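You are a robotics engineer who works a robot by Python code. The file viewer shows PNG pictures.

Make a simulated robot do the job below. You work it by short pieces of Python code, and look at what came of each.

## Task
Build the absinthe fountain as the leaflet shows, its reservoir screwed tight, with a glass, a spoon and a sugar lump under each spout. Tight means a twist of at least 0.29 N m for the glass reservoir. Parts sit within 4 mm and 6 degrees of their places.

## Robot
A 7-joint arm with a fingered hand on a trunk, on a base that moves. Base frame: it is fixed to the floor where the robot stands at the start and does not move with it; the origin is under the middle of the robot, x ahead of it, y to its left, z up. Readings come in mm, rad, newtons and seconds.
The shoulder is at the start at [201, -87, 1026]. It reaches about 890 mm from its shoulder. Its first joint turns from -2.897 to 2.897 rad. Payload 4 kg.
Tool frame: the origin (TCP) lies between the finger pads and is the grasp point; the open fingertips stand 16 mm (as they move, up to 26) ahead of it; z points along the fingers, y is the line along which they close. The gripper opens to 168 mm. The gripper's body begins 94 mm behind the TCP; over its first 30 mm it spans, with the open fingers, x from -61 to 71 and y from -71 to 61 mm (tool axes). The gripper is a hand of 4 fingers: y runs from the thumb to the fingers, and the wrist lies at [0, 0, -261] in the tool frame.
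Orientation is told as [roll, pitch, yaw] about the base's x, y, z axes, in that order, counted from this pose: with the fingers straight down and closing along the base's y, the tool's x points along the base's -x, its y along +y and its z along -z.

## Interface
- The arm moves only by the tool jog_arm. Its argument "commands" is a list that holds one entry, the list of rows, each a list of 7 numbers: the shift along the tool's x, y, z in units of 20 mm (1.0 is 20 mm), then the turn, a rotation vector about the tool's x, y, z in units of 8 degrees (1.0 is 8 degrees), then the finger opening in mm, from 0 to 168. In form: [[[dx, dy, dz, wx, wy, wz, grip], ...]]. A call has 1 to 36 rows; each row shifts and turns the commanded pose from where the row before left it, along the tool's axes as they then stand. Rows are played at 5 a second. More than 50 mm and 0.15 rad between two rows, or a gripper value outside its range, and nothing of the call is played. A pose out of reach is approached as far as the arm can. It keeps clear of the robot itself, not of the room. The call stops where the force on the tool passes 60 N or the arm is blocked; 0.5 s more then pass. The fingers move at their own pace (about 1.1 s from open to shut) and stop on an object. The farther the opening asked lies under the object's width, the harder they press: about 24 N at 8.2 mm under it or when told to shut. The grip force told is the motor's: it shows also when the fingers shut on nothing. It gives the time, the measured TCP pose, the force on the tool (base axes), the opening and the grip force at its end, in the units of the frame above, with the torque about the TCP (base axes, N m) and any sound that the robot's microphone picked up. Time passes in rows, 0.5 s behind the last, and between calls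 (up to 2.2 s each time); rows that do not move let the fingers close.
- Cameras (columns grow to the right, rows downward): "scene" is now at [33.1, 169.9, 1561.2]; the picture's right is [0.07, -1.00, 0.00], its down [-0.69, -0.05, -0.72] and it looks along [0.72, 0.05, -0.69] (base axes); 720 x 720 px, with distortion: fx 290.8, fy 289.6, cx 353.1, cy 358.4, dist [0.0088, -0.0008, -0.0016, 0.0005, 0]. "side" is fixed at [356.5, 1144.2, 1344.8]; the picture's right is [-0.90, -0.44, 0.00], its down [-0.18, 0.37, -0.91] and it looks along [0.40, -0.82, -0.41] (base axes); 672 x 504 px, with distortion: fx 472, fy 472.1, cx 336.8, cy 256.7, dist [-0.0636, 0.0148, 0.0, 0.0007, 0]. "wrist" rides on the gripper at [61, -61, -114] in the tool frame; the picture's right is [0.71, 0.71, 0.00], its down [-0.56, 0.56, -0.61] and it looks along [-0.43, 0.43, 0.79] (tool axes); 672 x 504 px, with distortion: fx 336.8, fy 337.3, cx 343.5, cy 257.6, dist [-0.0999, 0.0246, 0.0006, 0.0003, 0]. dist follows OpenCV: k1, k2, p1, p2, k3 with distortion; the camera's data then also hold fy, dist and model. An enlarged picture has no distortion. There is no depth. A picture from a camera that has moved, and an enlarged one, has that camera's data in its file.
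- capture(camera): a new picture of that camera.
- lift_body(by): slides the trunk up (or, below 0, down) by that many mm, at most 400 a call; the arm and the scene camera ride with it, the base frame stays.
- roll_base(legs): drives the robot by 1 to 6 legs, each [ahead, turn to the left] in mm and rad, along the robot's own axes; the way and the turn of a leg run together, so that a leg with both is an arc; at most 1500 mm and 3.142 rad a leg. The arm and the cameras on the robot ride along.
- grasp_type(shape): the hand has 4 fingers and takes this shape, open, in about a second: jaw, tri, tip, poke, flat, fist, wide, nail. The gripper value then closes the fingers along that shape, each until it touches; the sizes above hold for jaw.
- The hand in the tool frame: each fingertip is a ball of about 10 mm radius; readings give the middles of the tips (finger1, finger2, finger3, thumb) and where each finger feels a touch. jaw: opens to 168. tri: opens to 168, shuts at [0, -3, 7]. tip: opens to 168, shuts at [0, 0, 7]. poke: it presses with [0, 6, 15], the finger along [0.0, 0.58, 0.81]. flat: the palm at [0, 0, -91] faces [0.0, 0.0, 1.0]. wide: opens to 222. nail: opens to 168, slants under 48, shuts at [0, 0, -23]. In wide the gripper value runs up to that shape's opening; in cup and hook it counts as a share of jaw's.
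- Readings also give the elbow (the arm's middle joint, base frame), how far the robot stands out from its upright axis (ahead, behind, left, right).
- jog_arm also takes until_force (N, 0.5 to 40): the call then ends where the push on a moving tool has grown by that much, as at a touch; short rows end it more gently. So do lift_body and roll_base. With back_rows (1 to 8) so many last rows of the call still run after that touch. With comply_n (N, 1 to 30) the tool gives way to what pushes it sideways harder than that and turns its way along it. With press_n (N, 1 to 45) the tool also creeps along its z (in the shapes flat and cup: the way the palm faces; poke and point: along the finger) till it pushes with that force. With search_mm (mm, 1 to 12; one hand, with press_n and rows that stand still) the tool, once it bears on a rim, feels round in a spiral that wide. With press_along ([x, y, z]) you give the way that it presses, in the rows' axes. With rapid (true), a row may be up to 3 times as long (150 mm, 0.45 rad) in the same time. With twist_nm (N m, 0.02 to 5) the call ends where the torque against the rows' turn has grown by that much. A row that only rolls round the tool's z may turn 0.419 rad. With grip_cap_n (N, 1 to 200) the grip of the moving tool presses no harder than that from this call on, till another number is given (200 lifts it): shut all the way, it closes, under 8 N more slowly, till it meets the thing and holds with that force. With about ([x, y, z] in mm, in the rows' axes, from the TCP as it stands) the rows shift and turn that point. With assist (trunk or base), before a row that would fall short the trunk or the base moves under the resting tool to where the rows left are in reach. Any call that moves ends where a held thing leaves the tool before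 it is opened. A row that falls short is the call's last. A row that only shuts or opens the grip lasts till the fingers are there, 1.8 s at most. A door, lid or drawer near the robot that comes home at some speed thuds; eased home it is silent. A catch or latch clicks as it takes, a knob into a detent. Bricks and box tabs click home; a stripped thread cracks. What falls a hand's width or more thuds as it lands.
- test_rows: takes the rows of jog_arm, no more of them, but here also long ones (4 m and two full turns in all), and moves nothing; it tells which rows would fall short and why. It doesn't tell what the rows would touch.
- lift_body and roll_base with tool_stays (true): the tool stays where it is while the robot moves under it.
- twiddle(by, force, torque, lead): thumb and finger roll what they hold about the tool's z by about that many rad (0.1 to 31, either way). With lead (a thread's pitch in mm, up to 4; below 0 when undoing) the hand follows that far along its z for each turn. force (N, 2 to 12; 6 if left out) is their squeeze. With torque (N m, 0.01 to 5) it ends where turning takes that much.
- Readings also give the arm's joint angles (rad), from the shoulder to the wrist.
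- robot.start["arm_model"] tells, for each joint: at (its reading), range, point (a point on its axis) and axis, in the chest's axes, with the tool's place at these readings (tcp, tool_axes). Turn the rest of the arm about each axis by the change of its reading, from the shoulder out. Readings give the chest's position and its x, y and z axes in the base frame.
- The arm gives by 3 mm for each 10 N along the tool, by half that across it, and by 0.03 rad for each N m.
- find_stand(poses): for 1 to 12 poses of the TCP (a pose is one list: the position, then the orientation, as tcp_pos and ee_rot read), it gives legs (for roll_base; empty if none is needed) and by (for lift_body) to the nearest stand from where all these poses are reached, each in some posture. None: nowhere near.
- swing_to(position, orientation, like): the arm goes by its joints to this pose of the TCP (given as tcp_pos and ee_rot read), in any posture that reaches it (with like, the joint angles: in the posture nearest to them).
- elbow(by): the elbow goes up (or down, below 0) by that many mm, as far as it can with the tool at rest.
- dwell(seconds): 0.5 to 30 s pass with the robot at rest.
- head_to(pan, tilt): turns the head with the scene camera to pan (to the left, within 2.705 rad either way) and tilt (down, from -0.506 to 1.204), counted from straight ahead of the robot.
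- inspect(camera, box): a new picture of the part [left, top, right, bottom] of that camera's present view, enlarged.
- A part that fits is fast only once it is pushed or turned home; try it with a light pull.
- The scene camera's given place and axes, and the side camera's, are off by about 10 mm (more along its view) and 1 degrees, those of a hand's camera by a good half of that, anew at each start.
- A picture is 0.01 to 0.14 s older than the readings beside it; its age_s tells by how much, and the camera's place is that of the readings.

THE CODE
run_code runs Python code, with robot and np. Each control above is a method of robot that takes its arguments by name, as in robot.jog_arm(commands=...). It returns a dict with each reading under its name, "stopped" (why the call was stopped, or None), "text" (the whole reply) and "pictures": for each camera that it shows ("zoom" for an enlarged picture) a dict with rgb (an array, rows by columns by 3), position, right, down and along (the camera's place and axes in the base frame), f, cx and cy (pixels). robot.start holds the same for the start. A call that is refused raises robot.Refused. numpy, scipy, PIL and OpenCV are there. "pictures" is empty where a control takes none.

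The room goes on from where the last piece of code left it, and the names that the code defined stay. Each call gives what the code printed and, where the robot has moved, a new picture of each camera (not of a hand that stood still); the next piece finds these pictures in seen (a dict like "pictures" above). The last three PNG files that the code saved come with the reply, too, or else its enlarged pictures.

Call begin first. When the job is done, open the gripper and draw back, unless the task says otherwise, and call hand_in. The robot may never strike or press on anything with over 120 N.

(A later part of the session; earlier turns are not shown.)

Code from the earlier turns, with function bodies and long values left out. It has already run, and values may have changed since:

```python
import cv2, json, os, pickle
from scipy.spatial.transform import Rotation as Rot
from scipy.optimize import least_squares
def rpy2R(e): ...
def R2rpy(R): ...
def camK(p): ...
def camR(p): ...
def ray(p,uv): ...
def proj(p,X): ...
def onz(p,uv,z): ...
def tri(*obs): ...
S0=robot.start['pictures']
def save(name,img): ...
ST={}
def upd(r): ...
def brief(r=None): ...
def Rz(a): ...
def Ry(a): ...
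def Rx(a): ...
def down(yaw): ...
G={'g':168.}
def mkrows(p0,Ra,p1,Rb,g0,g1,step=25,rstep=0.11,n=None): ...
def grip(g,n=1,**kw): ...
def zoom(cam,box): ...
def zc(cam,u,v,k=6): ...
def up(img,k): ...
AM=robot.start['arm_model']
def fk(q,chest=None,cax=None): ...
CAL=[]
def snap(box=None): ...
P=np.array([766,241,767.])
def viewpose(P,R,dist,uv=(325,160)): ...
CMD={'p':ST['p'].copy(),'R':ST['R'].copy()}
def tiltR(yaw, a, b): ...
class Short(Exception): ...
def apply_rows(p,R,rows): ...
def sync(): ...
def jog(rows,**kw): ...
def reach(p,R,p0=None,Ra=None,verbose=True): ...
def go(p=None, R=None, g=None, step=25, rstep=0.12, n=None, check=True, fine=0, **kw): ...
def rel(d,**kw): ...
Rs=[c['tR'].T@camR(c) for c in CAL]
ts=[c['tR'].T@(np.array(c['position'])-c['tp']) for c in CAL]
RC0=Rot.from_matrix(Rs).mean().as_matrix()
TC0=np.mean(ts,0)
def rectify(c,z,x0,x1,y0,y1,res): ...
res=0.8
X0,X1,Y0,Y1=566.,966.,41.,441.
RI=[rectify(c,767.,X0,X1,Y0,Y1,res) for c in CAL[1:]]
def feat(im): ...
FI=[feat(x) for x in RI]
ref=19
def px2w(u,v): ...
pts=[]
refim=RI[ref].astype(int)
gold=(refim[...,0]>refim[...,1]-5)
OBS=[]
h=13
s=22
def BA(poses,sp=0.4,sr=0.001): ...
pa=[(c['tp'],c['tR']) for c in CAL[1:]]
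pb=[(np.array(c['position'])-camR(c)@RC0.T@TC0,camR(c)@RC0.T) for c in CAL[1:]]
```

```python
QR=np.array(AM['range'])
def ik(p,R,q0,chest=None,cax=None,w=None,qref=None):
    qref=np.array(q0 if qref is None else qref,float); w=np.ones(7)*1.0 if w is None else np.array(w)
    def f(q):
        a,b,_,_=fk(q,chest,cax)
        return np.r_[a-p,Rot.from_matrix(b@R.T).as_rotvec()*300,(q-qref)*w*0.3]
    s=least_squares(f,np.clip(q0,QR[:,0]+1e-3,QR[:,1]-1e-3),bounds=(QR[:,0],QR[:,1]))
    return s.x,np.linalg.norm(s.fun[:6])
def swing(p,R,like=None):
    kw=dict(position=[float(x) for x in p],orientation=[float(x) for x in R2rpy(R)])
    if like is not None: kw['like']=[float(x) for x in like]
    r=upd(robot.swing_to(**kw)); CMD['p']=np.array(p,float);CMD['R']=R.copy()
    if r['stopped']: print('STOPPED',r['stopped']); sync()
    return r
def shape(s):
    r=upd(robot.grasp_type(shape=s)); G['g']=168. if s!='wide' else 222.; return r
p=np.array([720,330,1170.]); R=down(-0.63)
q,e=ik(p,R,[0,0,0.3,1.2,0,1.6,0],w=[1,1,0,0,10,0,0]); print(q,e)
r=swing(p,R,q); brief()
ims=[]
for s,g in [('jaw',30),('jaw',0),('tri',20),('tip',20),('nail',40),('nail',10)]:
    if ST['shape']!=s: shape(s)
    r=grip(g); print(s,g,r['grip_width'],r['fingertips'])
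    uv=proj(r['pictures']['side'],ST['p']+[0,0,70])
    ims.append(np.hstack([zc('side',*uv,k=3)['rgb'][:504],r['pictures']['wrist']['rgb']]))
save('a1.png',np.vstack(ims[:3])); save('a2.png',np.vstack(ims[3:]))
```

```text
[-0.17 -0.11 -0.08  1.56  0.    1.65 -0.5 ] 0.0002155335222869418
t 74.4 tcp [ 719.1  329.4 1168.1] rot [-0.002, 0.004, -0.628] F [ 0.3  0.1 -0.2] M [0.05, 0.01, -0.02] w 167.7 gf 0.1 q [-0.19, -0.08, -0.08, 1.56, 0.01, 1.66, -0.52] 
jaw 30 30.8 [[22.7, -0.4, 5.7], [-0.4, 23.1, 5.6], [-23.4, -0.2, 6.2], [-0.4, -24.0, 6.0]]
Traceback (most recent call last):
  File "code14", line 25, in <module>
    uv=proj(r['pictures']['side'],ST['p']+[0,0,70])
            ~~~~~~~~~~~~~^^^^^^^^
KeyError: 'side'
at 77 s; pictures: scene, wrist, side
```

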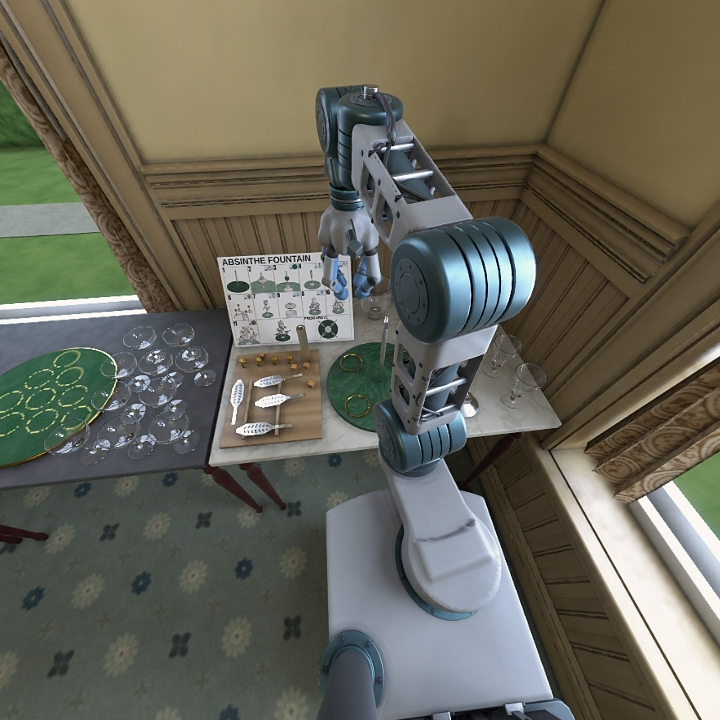

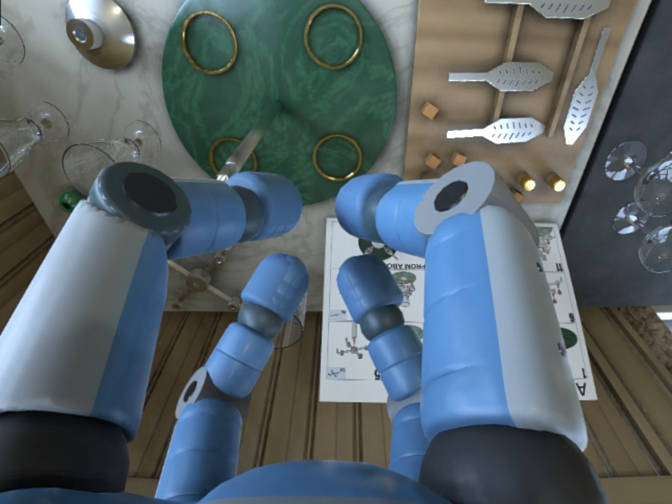

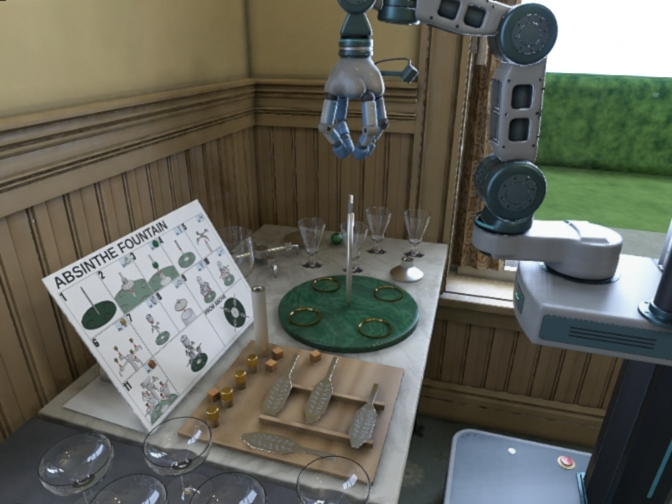

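```python
def cap(c): return robot.capture(camera=c)['pictures'][c]
print(r['pictures'].keys())
SIDE=S0['side']
go(R=down(-1.1-0.0+0.47+0.0))  # same yaw
go(R=down(-0.46-0.0))
ims=[]
for s,g in [('jaw',30),('jaw',0),('tri',20),('tip',20),('nail',40),('nail',10)]:
    if ST['shape']!=s: shape(s)
    r=grip(g); r=upd(robot.dwell(seconds=0.5)); print(s,g,r['grip_width'],r['fingertips'])
    uv=proj(SIDE,ST['p']+[0,0,70])
    ims.append(np.hstack([zc('side',*uv,k=3)['rgb'][:504],cap('wrist')['rgb']]))
save('a1.png',np.vstack(ims[:3])); save('a2.png',np.vstack(ims[3:]))
```

```text
dict_keys([])
jaw 30 30.2 [[24.0, 0.0, 7.2], [0.0, 25.3, 6.8], [-23.8, 0.3, 6.8], [-0.4, -24.0, 6.0]]
jaw 0 0.0 [[9.5, 0.2, 8.2], [-0.9, 7.6, 8.1], [-8.8, 0.0, 7.4], [-0.2, -8.5, 7.0]]
tri 20 19.2 [[19.0, -0.5, 7.6], [0.8, 19.2, 6.5], [-18.7, -0.7, 7.3], [0.3, -19.2, 6.8]]
tip 20 21.6 [[123.7, -0.2, -12.5], [-0.4, 18.6, 6.6], [-123.9, 0.2, -12.0], [-0.7, -20.5, 6.9]]
nail 40 40.5 [[123.7, -0.2, -12.5], [0.0, 29.9, -24.0], [-123.9, 0.2, -12.0], [0.1, -30.1, -22.9]]
nail 10 10.0 [[123.4, 0.0, -12.8], [0.1, 14.4, -23.2], [-124.7, 0.0, -13.0], [-0.6, -14.5, -23.6]]
at 96 s; pictures: scene, wrist, side, a1.png, a2.png
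```

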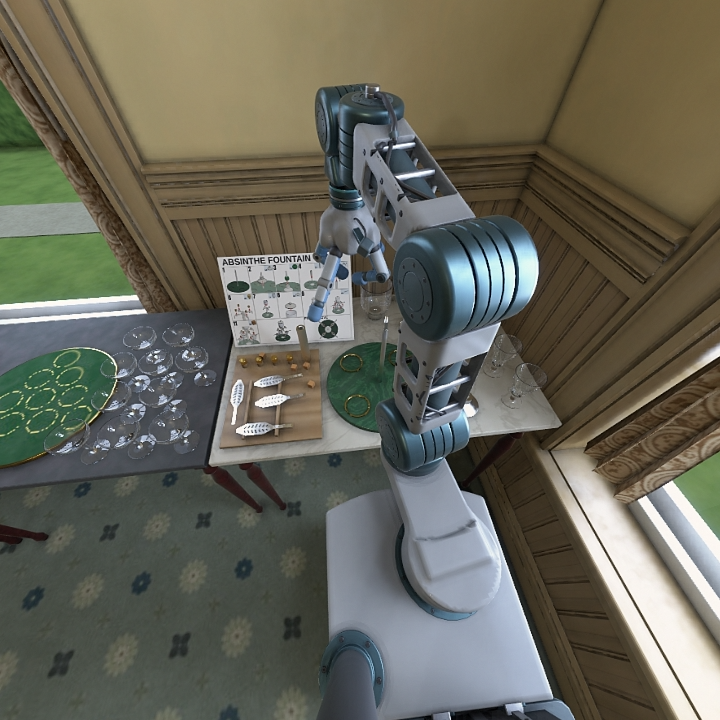

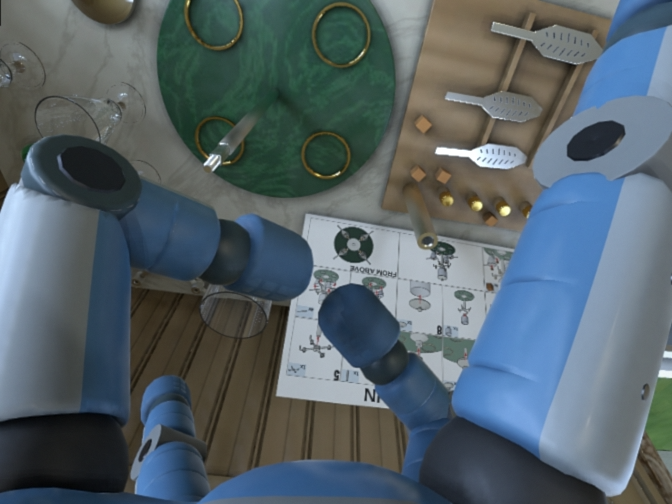

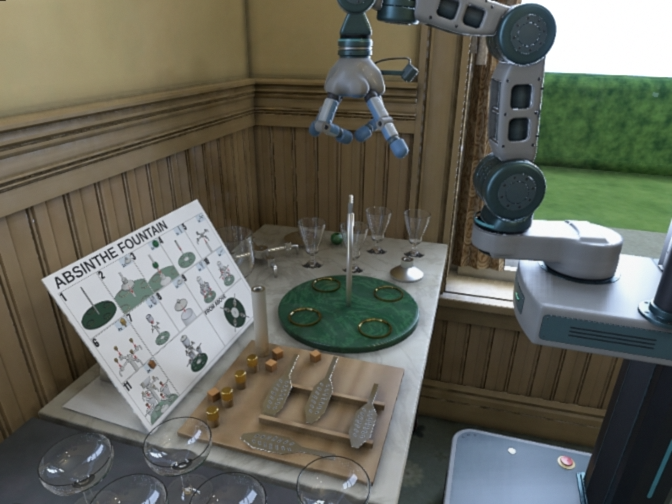

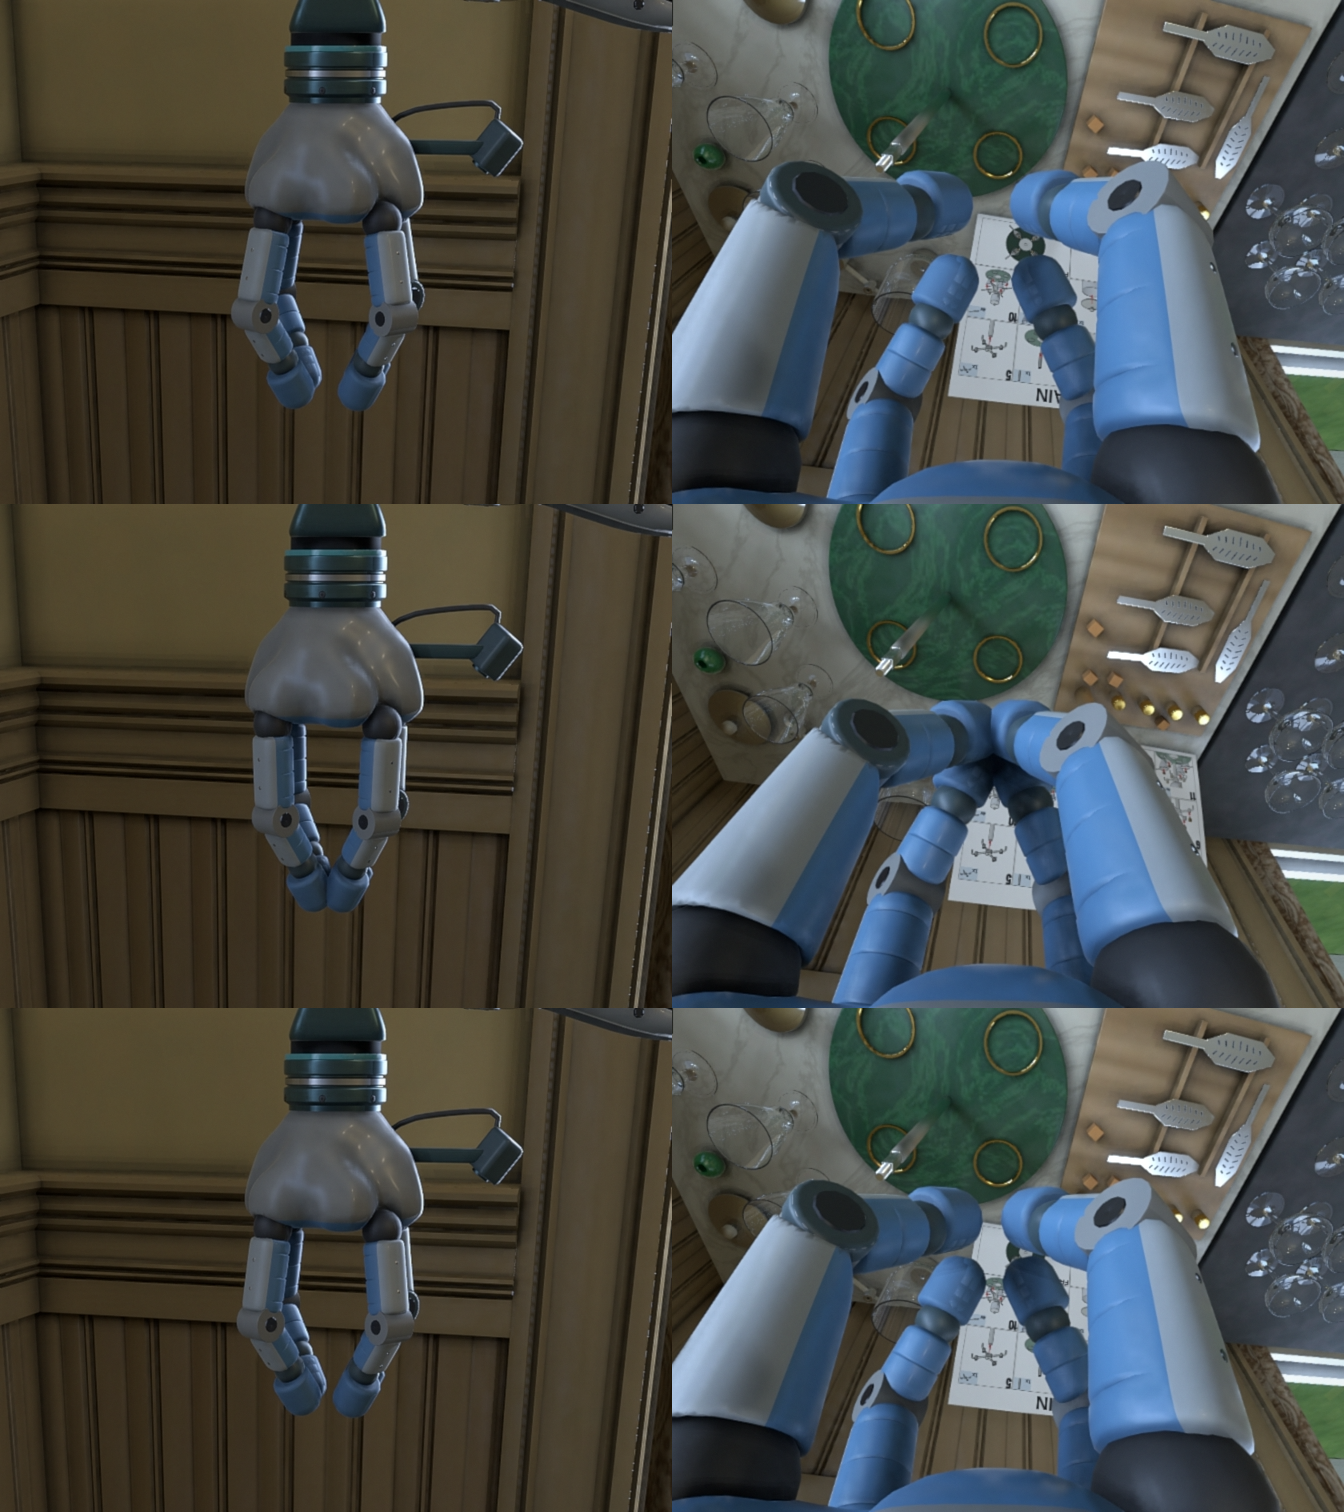

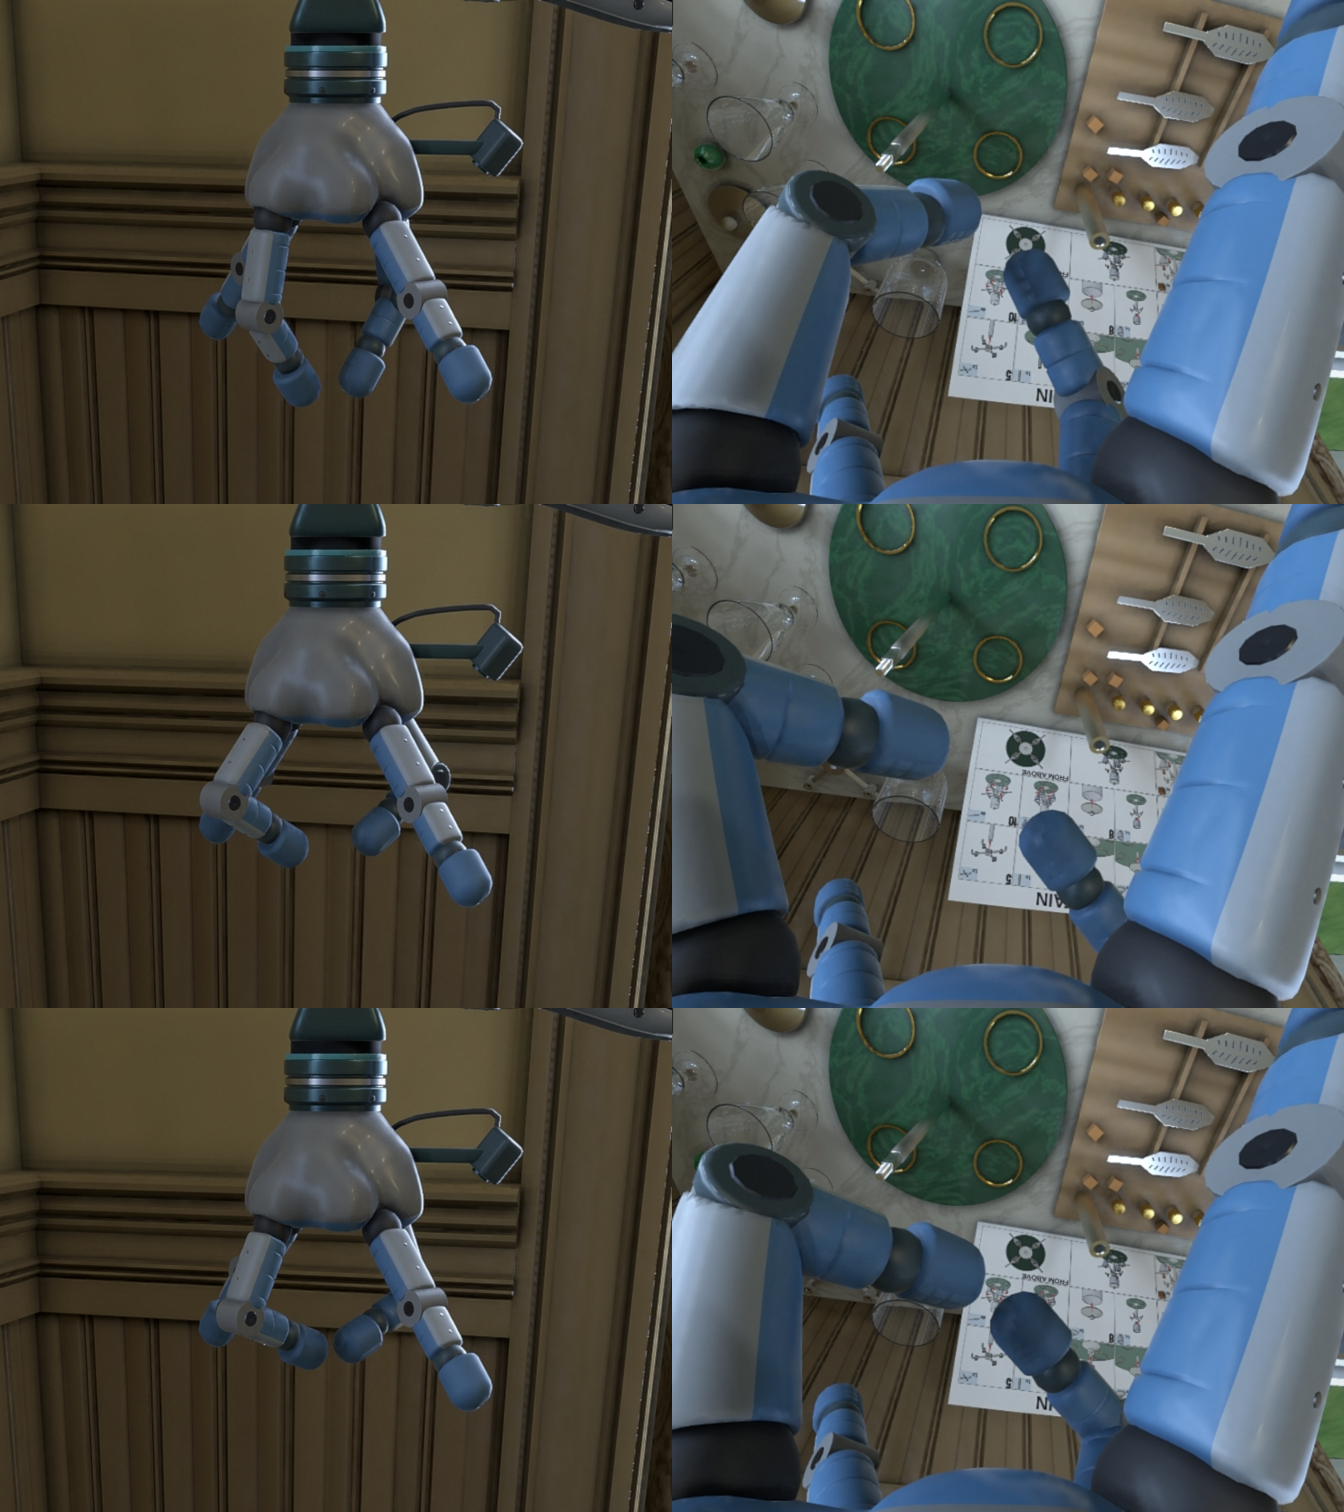

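```python
shape('jaw'); grip(30)
R=down(-0.63)
go([628,219,1100],R); brief()
print(reach([628,219,780],R))
q,e=ik(np.array([628,219,790.]),R,ST['joint angles']); print(q,e,fk(q)[2])
```

```text
t 101.9 tcp [ 628.   219.2 1098.6] rot [0.0, -0.002, -0.63] F [ 0.  -0.5  0.1] M [0.01, -0.04, -0.01] w 28.6 gf 0.0 q [0.02, -0.14, -0.57, 2.22, 0.01, 1.49, -0.68] 
True
[ 0.51 -0.97  0.43  2.57  0.    0.14 -0.32] 0.002116542609924247 [[ 293.8   149.91  946.4 ]
 [ 449.46   92.24 1026.4 ]
 [ 449.46   92.24 1106.2 ]
 [ 565.79  174.77 1329.21]
 [ 619.42  212.78 1124.98]
 [ 628.1   218.93 1050.8 ]
 [ 628.02  218.99  980.8 ]]
at 102 s; pictures: scene, wrist, side
```

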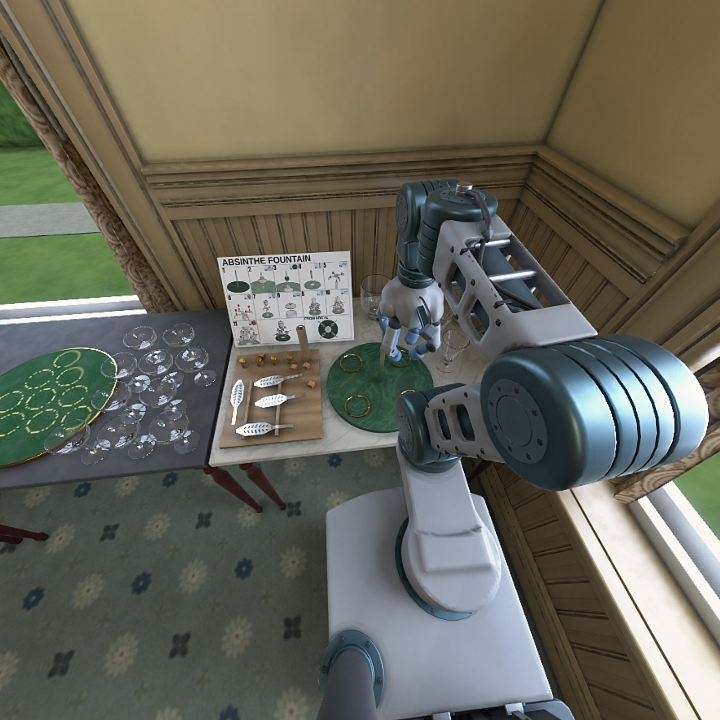

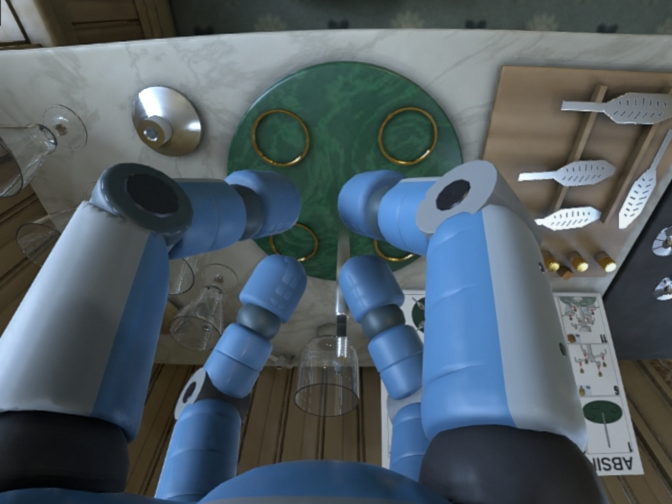

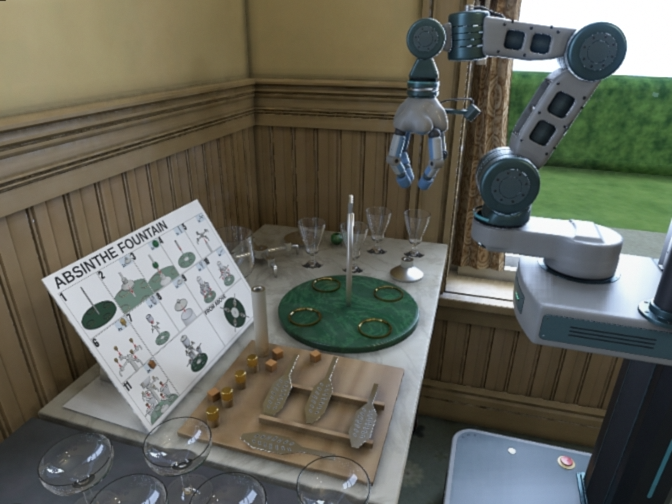

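```python
def roll(legs,**kw):
    r=upd(robot.roll_base(legs=[[float(a),float(b)] for a,b in legs],**kw))
    if r['stopped']: print('STOPPED',r['stopped'])
    sync(); print('base',r['robot x, y, heading']); return r
roll([[-110,0]],tool_stays=True); brief()
go([628,219,830],down(-0.63)); brief()
r=go([628,219,775],step=2,until_force=3); brief(); print(r['text'])
r=upd(robot.dwell(seconds=1)); brief(); print(r['fingertips'])
```

```text
base [127.3, 127.0, 0.153]
t 104.7 tcp [ 629.9  219.5 1100.3] rot [0.0, 0.0, -0.63] F [ 0.1  0.5 -0.3] M [0.03, 0.0, -0.02] w 28.6 gf 0.0 q [0.04, -0.12, -0.14, 1.87, 0.01, 1.41, -0.71] 
  err [-2.2 -1.7  0.3] [0.001, 0.002, -0.0]
t 107.3 tcp [630.2 220.7 829.7] rot [0.0, -0.002, -0.63] F [-0.2  0.2  0.1] M [-0.02, 0.01, 0.0] w 28.6 gf 0.2 q [0.04, -0.13, 0.39, 2.31, 0.0, 0.44, -0.7] 
STOPPED stopped in row 20: the force on the tool changed by as much as was asked; the commanded pose now lies on the row's line, as far along as the tool got
t 111.7 tcp [629.  219.7 793.4] rot [0.0, -0.002, -0.63] F [ 0.2 -0.1  0.9] M [-0.01, 0.02, 0.0] w 29.9 gf 0.0 q [0.04, -0.13, 0.52, 2.3, 0.0, 0.32, -0.7] STOP:stopped in row 20: the force on the tool changed by as much as was asked; the commanded pose now lies on the row's line, as far along as the tool got
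time_s: 111.7
tcp_pos: [629.0, 219.7, 793.4]
ee_rot: [0.0, -0.002, -0.63]
force: [0.2, -0.1, 0.9]
moment: [-0.01, 0.02, 0.0]
grip_width: 29.9
grip_force: 0.0
shape: jaw
fingertips: [[23.8, -0.7, 6.8], [-0.1, 23.9, 6.9], [-25.0, 0.3, 6.9], [-0.2, -25.0, 6.6]]
touch: [-, -, -, [1.5, -26.2, 17.8]]
joint angles: [0.045, -0.134, 0.522, 2.3, 0.002, 0.319, -0.702]
elbow: [506.2, 191.0, 1314.8]
joints allow a turn about the tool's z of: [4.014, -2.443]
trunk travel left (down, up): [-590.0, 0.0]
robot x, y, heading: [127.4, 127.0, 0.153]
stands out: [571.0, 264.0, 267.0, 267.0]
chest position: [127.7, 125.8, 1104.8]
chest axes: [[0.9885, 0.1514, 0.0], [-0.1514, 0.9885, -0.0001], [0.0, 0.0001, 1.0]]
head pan, tilt: [-0.101, 0.902]
stopped in row 20: the force on the tool changed by as much as was asked; the commanded pose now lies on the row's line, as far along as the tool got
t 112.7 tcp [628.  220.8 793.8] rot [0.0, -0.002, -0.63] F [-0.8  0.1  0.6] M [0.0, -0.02, -0.01] w 29.9 gf 0.0 q [0.04, -0.13, 0.52, 2.31, 0.0, 0.32, -0.7] 
[[23.8, -0.7, 6.8], [-0.1, 23.9, 6.9], [-25.0, 0.3, 6.9], [-0.2, -25.0, 6.6]]
at 113 s; pictures: scene, wrist, side
```

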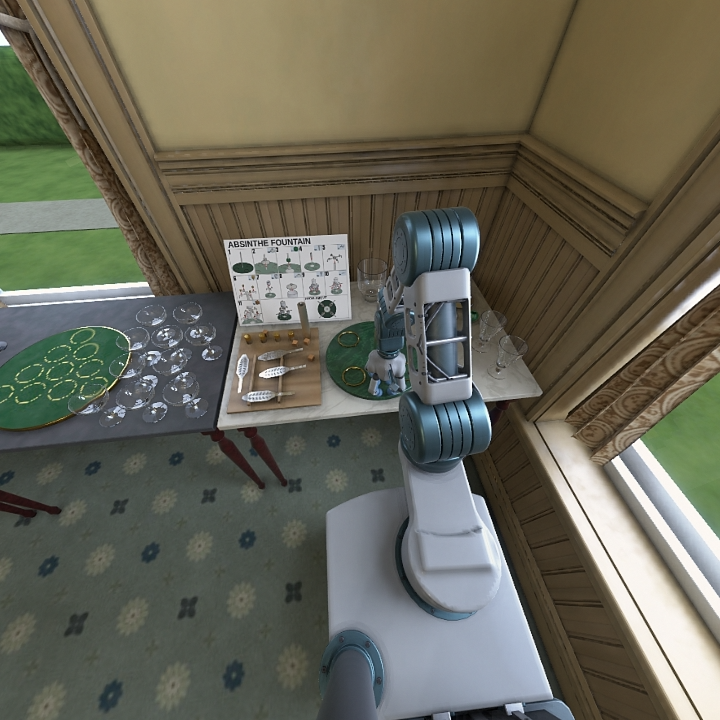

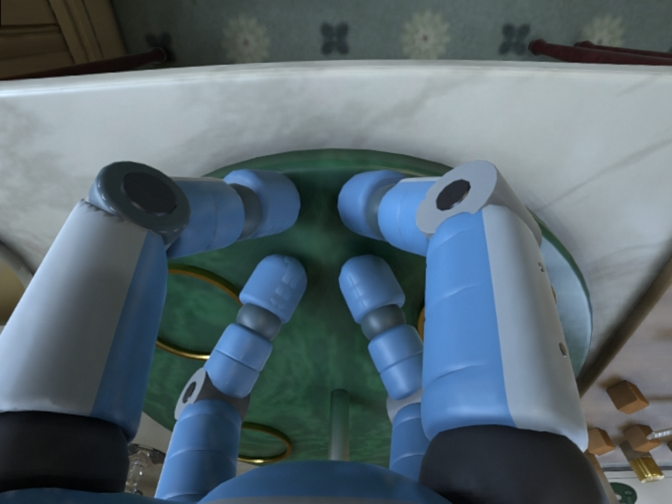

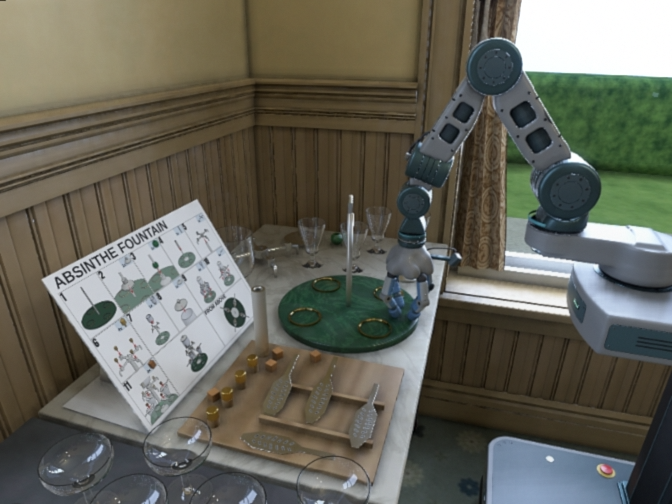

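```python
def avgpose(c):
    Rb=camR(c)@RC0.T; pb_=np.array(c['position'])-Rb@TC0
    return (c['tp']+pb_)/2, Rot.from_matrix([c['tR'],Rb]).mean().as_matrix()
xc=BA([avgpose(c) for c in CAL[1:]],sp=0.45,sr=0.0008)
HE=xc[:6].copy()
def fix(c,he=None):
    he=HE if he is None else he
    p,R=avgpose(c); Rc=R@RC0@Rot.from_rotvec(he[:3]/1000).as_matrix()
    d=dict(c); d['position']=p+R@(TC0+he[3:]); d['right'],d['down'],d['along']=Rc.T; d['P']=p; d['RR']=R; d['raw']={k:c[k] for k in('position','right','down','along')}
    return d
def wz(box=None):
    z=zoom('wrist',box) if box is not None else cap('wrist')
    z['tp']=ST['p'].copy(); z['tR']=ST['R'].copy(); return fix(z)
def wat(X,k=6):
    # enlarged wrist picture centred on the world point X
    Rc=ST['R']@RC0@Rot.from_rotvec(HE[:3]/1000).as_matrix()
    c=dict(S0['wrist']); c['position']=ST['p']+ST['R']@(TC0+HE[3:]); c['right'],c['down'],c['along']=Rc.T
    u,v=proj(c,X); w,h=672/k,504/k
    u=min(max(u,w/2),672-w/2); v=min(max(v,h/2),504-h/2)
    return wz([u-w/2,v-h/2,u+w/2,v+h/2])
def rest(t=0.5): return upd(robot.dwell(seconds=t))
go([628,219,1130],down(-0.63),step=30); grip(168)
roll([[150,0]])
V={}
R=down(-0.63); go(viewpose(np.array([900,0,760.]),R,500),R); rest(); brief()
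V['r1']=wz([130,10,510,295]); save('a1.png',up(V['r1']['rgb'],1.5))
```

```text
cost 1172 he [ 6.64 -8.47 -8.01  4.29 10.66  5.6 ] sd [0.36 0.94 1.23 0.95 0.68 2.89 0.65] plane [776.08   0.09  -0.58] pose resid [0.48 0.4  0.4  0.67 0.38 0.72]
base [275.8, 145.6, 0.157]
  err [-0.14 -0.74  2.53] [-0.0, 0.001, -0.004]
t 121.3 tcp [ 797.9   11.5 1107.2] rot [-0.001, -0.003, -0.626] F [ 0.6  0.  -0.4] M [-0.02, -0.03, 0.01] w 167.9 gf 0.0 q [0.49, -0.04, -0.02, 1.72, 0.0, 1.44, -1.24]
at 121 s; pictures: scene, wrist, side, a1.png
```

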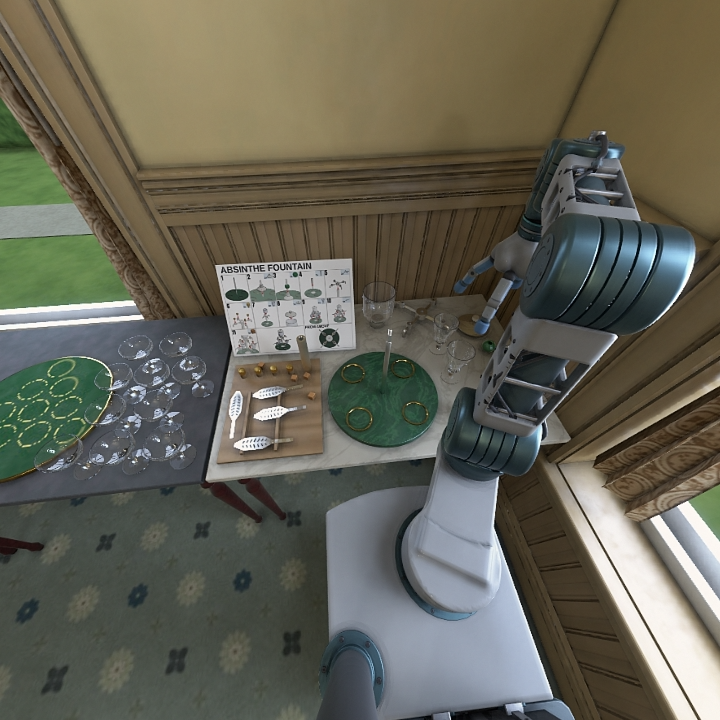

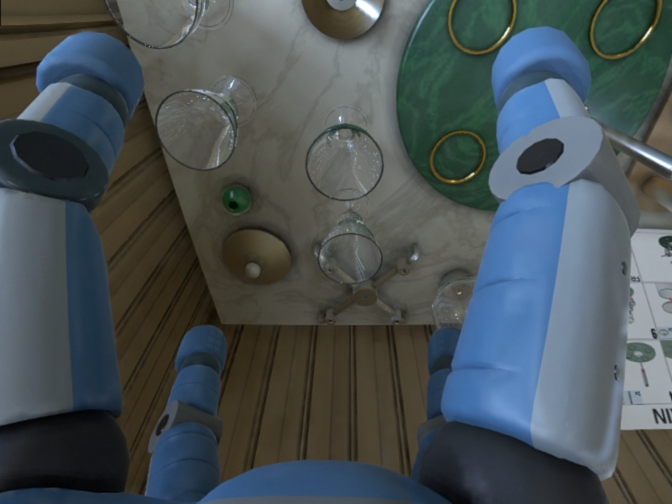

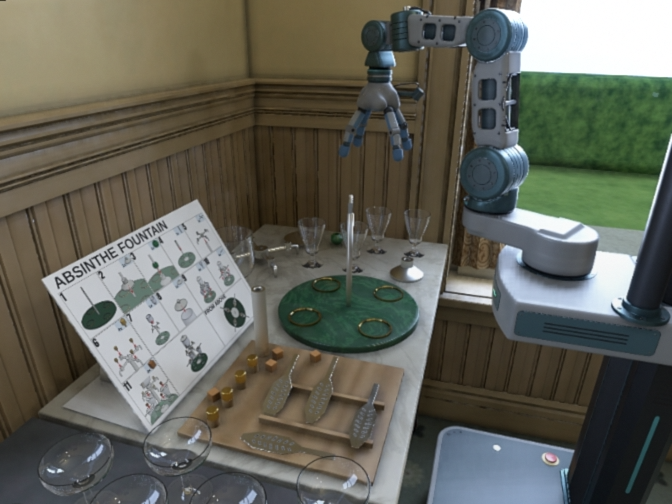

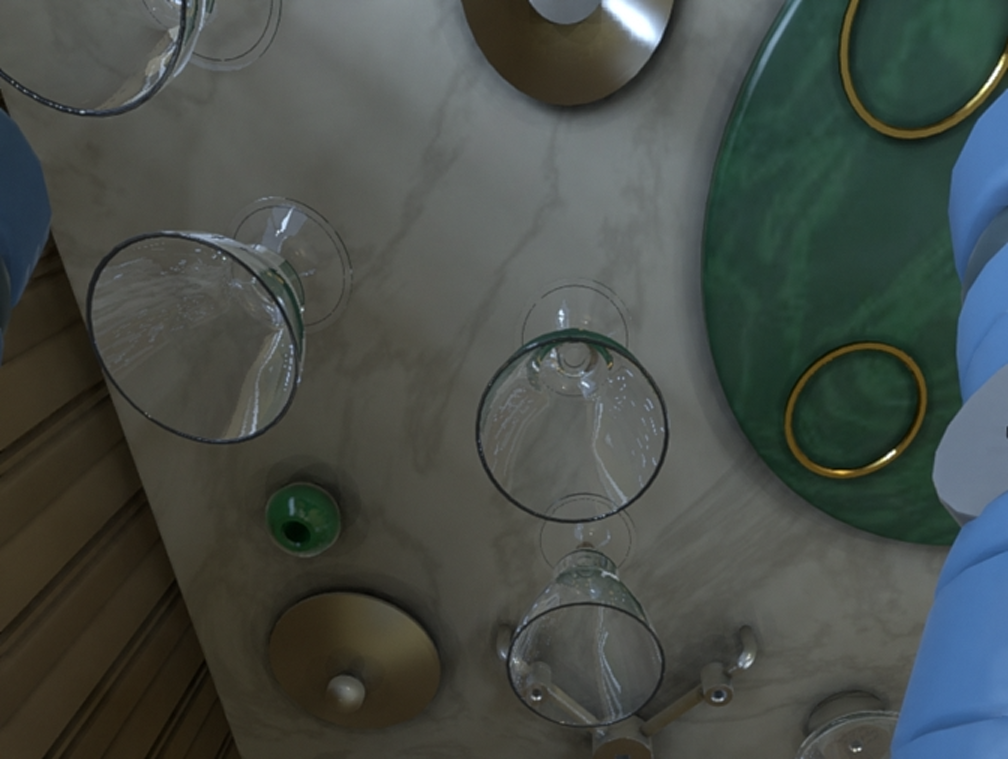

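```python
def mont(ims,nx=2,k=1.0,name='a1.png'):
    ims=[np.asarray(i['rgb'] if isinstance(i,dict) else i)[:504,:672] for i in ims]
    ims=[cv2.copyMakeBorder(i.astype(np.uint8),0,504-i.shape[0],0,672-i.shape[1],cv2.BORDER_CONSTANT) for i in ims]
    while len(ims)%nx: ims.append(np.zeros_like(ims[0]))
    M=np.vstack([np.hstack(ims[i:i+nx]) for i in range(0,len(ims),nx)])
    save(name,up(M,k) if k!=1 else M)
RODV=[];FOOTV=[]
T=np.array([766,241,1040.]); F=np.array([705,-13,790.])
for yaw in [-0.63,0.6]:
    R=down(yaw); p=viewpose(F,R,430,uv=(325,120)); go(p,R); rest(); brief(); FOOTV.append(wat(F,5))
for yaw in [0.9,-0.4,-1.9,-3.0]:
    R=down(yaw); p=viewpose(T,R,250,uv=(330,230)); print(p); go(p,R); rest(); brief(); RODV.append(wat(T,4))
mont(RODV); mont(FOOTV,name='a2.png')
```

```text
err [-2.33 -0.62  2.33] [0.003, 0.002, -0.004]
t 123.5 tcp [ 674.3    4.7 1087.3] rot [-0.001, -0.003, -0.626] F [ 0.1  0.3 -0.1] M [-0.02, 0.02, 0.02] w 167.9 gf 0.1 q [0.6, -0.04, -0.45, 2.18, 0.0, 1.41, -1.35] 
  err [-2.92  0.63  0.93] [-0.001, -0.003, -0.002]
t 126.6 tcp [ 680.9  -39.2 1088.5] rot [0.002, -0.002, 0.6] F [0.4 0.9 0. ] M [-0.01, -0.02, 0.05] w 167.9 gf 0.0 q [0.9, -0.37, -0.33, 2.08, -0.01, 1.39, -2.53] 
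[ 761.9   189.39 1134.98]
  err [-3.1   0.09  0.28] [-0.001, -0.002, -0.0]
t 129.6 tcp [ 765.2  189.  1134.7] rot [0.0, 0.0, 0.9] F [-0.2 -0.8  0.9] M [0.02, -0.02, -0.04] w 167.9 gf 0.0 q [0.4, -0.5, -0.17, 1.78, 0.01, 1.53, -2.22] 
[ 715.17  231.14 1134.98]
t 132.6 tcp [ 715.3  230.3 1133.9] rot [0.001, -0.004, -0.397] F [-1.2  0.1  1.2] M [-0.02, -0.03, -0.01] w 167.9 gf 0.1 q [0.09, -0.26, -0.38, 1.96, 0.14, 1.55, -0.98] 
[ 752.57  291.   1134.98]
t 136.1 tcp [ 754.5  290.6 1136.1] rot [0.008, -0.003, -1.893] F [-0.5  0.6  0.2] M [-0.01, -0.02, 0.01] w 167.9 gf 0.1 q [-0.24, 0.09, -0.19, 1.79, 0.16, 1.53, 0.46] 
[ 804.47  275.65 1134.98]
t 139.0 tcp [ 805.1  277.7 1135.3] rot [0.004, 0.0, -2.995] F [0.2 0.8 0.2] M [0.01, 0.0, 0.04] w 167.9 gf 0.1 q [-0.34, 0.32, 0.01, 1.58, 0.18, 1.54, 1.41]
at 139 s; pictures: scene, wrist, side, a1.png, a2.png
```

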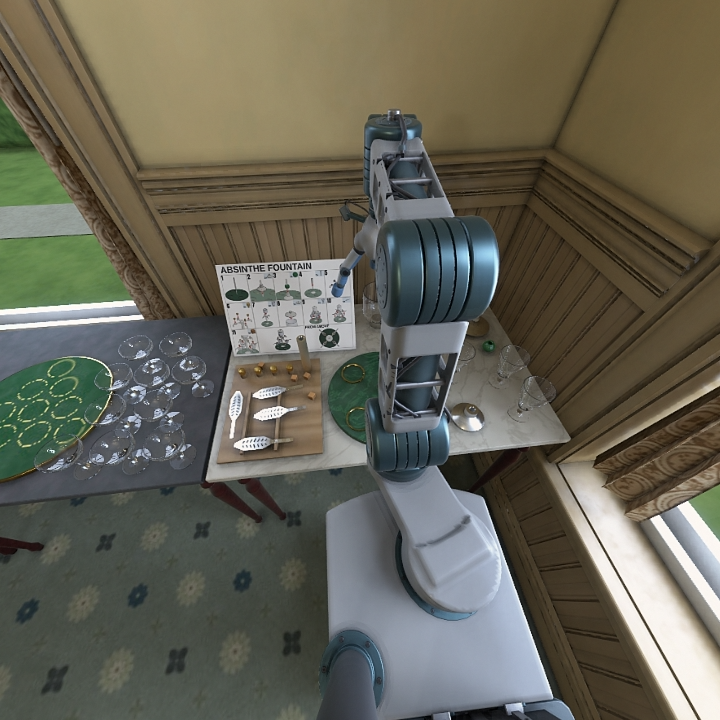

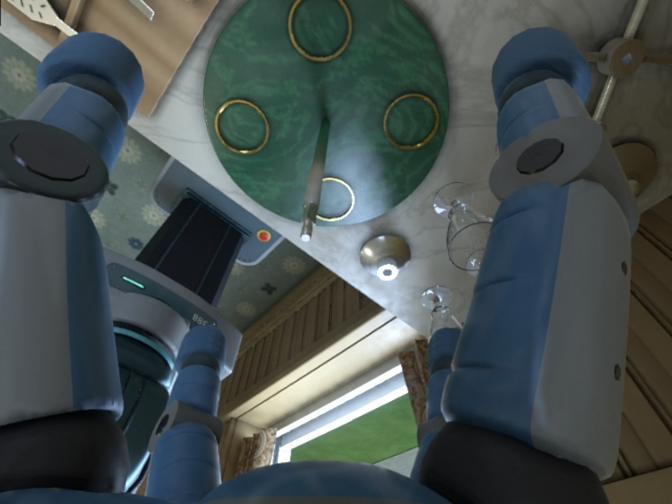

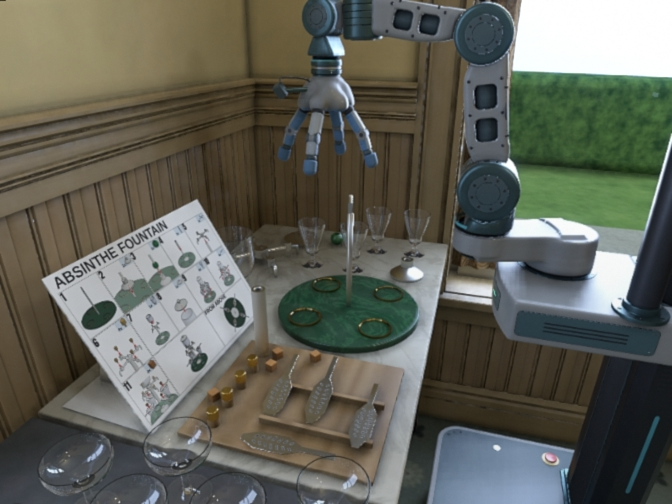

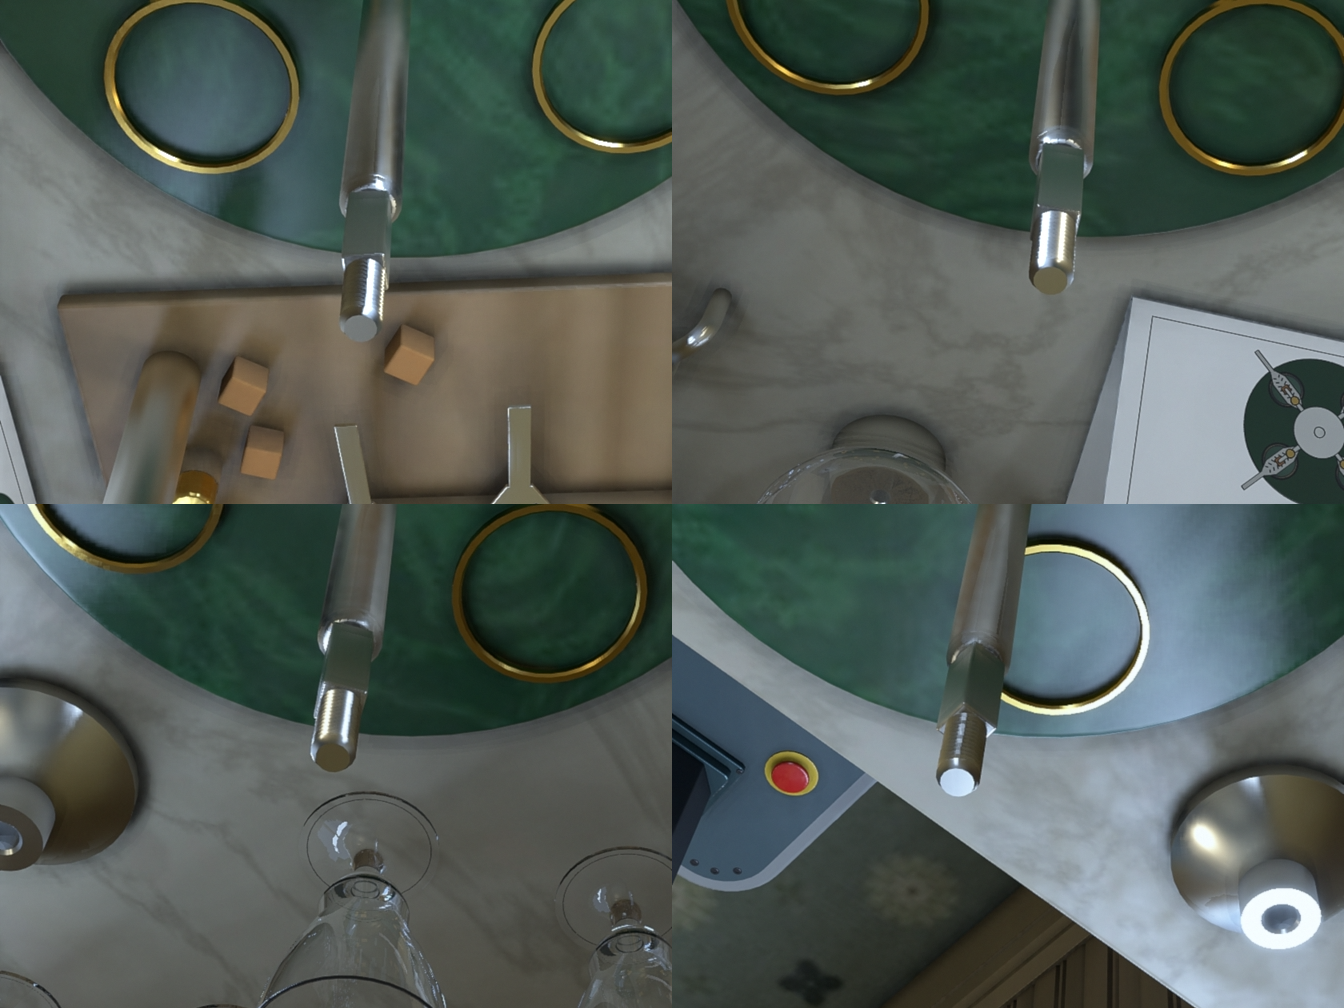

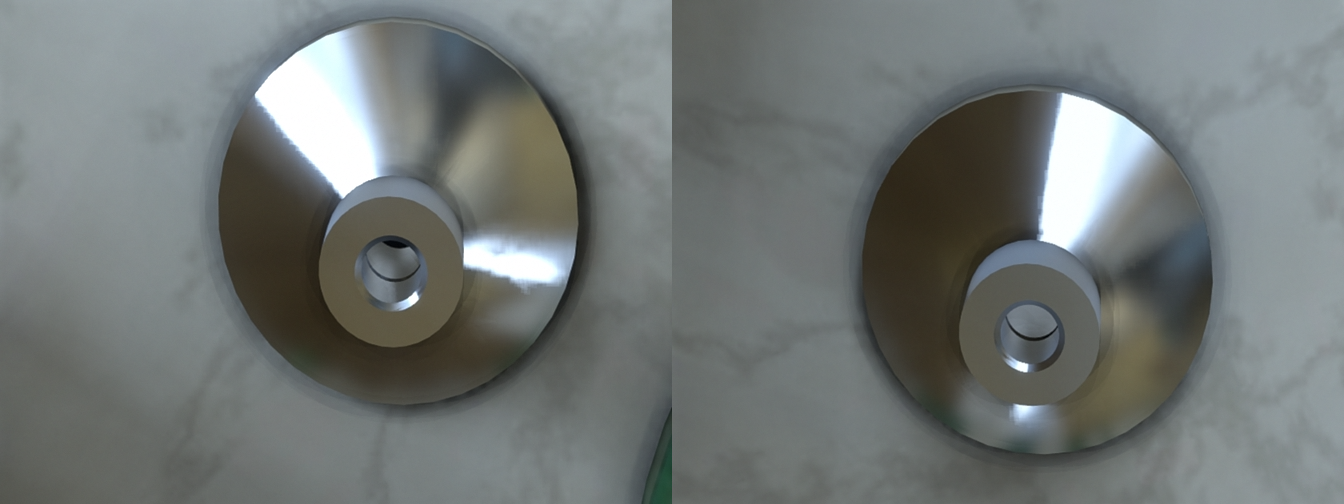

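```python
from scipy.ndimage import map_coordinates, gaussian_filter1d
def circ(c,r,n=72,a=None,ax=None):
    a=np.linspace(0,2*np.pi,n,endpoint=False) if a is None else a
    P_=np.c_[np.cos(a),np.sin(a),0*a]*r
    if ax is not None: P_=P_@ax.T
    return np.array(c)+P_
def edgepts(v,c,r,rng,mode='edge',n=90,arc=None,ax=None):
    a=np.linspace(0,2*np.pi,n,endpoint=False) if arc is None else np.linspace(arc[0],arc[1],n)
    u=proj(v,circ(c,r,a=a,ax=ax)); u2=proj(v,circ(c,r,a=a+0.01,ax=ax)); t=u2-u; t/=np.linalg.norm(t,axis=1)[:,None]
    nn=np.c_[t[:,1],-t[:,0]]; nn*=np.sign(((u-proj(v,c))*nn).sum(1))[:,None]
    s=np.arange(-rng-2,rng+2.01,0.25); im=v['rgb'].astype(float); H,W=im.shape[:2]; out=[]
    for i in range(len(a)):
        P_=u[i]+s[:,None]*nn[i]
        if P_.min()<1 or P_[:,0].max()>W-2 or P_[:,1].max()>H-2: continue
        pr=np.stack([np.mean([map_coordinates(im[...,k],[P_[:,1]+o*t[i,1],P_[:,0]+o*t[i,0]],order=1) for o in(-1.5,0,1.5)],0) for k in range(3)],1)
        if mode=='edge': g=np.linalg.norm(gaussian_filter1d(pr,3,axis=0,order=1),axis=1)
        elif mode=='dark': g=gaussian_filter1d(pr.mean(1),5,order=2)*10
        elif mode=='gold': g=gaussian_filter1d(np.clip(pr[:,0]-pr[:,2],-10,40),7)/40
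        elif mode=='in_bright': g=-gaussian_filter1d(pr.mean(1),3,order=1)
        elif mode=='in_dark': g=gaussian_filter1d(pr.mean(1),3,order=1)
        j=8+np.argmax(g[8:-8])
        if g[j]>0.25: out.append((a[i],*P_[j],*nn[i]))
    return np.array(out)
def fitc(views,c,r,rngs=(10,5,3),mode='edge',fz=False,fr=False,arc=None,ax=None,pr=True):
    x=np.r_[c,r].astype(float); free=[0,1]+([] if fz else [2])+([] if fr else [3])
    for rng in rngs:
        E=[edgepts(v,x[:3],x[3],rng,mode,arc=arc,ax=ax) for v in views]
        def f(y):
            z=x.copy(); z[free]=y
            return np.concatenate([((proj(v,circ(z[:3],z[3],a=e[:,0],ax=ax))-e[:,1:3])*e[:,3:5]).sum(1) for v,e in zip(views,E) if len(e)>3])
        s=least_squares(f,x[free],loss='cauchy',f_scale=1.0); x[free]=s.x
    if pr: print('fit',x,'med px',round(float(np.median(np.abs(s.fun))),2),len(s.fun))
    return x
def draw(v,curves,col=(255,0,0),pts=None):
    im=np.ascontiguousarray(v['rgb'].astype(np.uint8)).copy()
    for C in curves:
        u=proj(v,C)
        if np.abs(u).max()<1e4: cv2.polylines(im,[np.round(u*16).astype(np.int32)],True,col,1,cv2.LINE_AA,4)
    for X in (pts if pts is not None else []):
        u=proj(v,X); cv2.drawMarker(im,(int(round(u[0])),int(round(u[1]))),(255,255,0),cv2.MARKER_CROSS,9,1)
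    return im
X,e=tri((RODV[0],(361,327)),(RODV[1],(1051-672,279)),(RODV[2],(333,756-504)),(RODV[3],(957-672,781-504))); print('rod top',X,e)
rt=fitc(RODV,X,3,rngs=(4,3)); 
CF=[fix(c) for c in CAL[1:]]
RINGS=[]
for g in [(699,146),(863,173),(835,336),(671,309)]:
    RINGS.append(fitc(CF,[*g,780],36,rngs=(8,4,4),mode='gold'))
RINGS=np.array(RINGS); print('centre',RINGS.mean(0)); d=RINGS[:,:2]-RINGS[:,:2].mean(0); print(np.linalg.norm(d,axis=1),np.degrees(np.arctan2(d[:,1],d[:,0])))
Xf,e=tri((FOOTV[0],(391,272)),(FOOTV[1],(1030-672,335)),(RODV[3],(1280-672,918-504))); print('foot',Xf,e)
fv=FOOTV+[RODV[3]]
ft=fitc(fv,Xf,16,rngs=(6,3)); fh=fitc(fv,ft[:3],8,rngs=(4,3),fz=True); fb=fitc(fv,[ft[0],ft[1],766],44,rngs=(14,6,3))
mont([draw(v,[circ(ft[:3],ft[3]),circ(fh[:3],fh[3]),circ(fb[:3],fb[3]),circ(rt[:3],rt[3])]+[circ(g[:3],g[3]) for g in RINGS]) for v in FOOTV+RODV[2:]])
```

```text
rod top [ 761.33  247.64 1051.47] [0.5, 0.4, 0.6, 0.0]
fit [ 761.32  247.72 1051.92    3.  ] med px 1.03 360
fit [695.9  153.2  779.35  35.25] med px 0.51 1711
fit [855.76 181.79 779.54  35.21] med px 0.49 1849
fit [827.02 341.64 779.47  35.23] med px 0.5 1835
fit [667.06 312.94 779.65  35.27] med px 0.5 1888
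centre [761.43 247.39 779.5   35.24]
[114.75 114.89 114.82 114.9 ] [-124.83  -34.82   55.17  145.22]
foot [700.22   0.01 809.66] [0.4, 0.4, 0.4]
fit [700.61   0.17 810.47  16.95] med px 0.75 270
fit [700.23   0.65 810.47   8.  ] med px 0.8 270
fit [700.61   0.12 768.44  45.88] med px 0.84 241
at 139 s; pictures: a1.png
```

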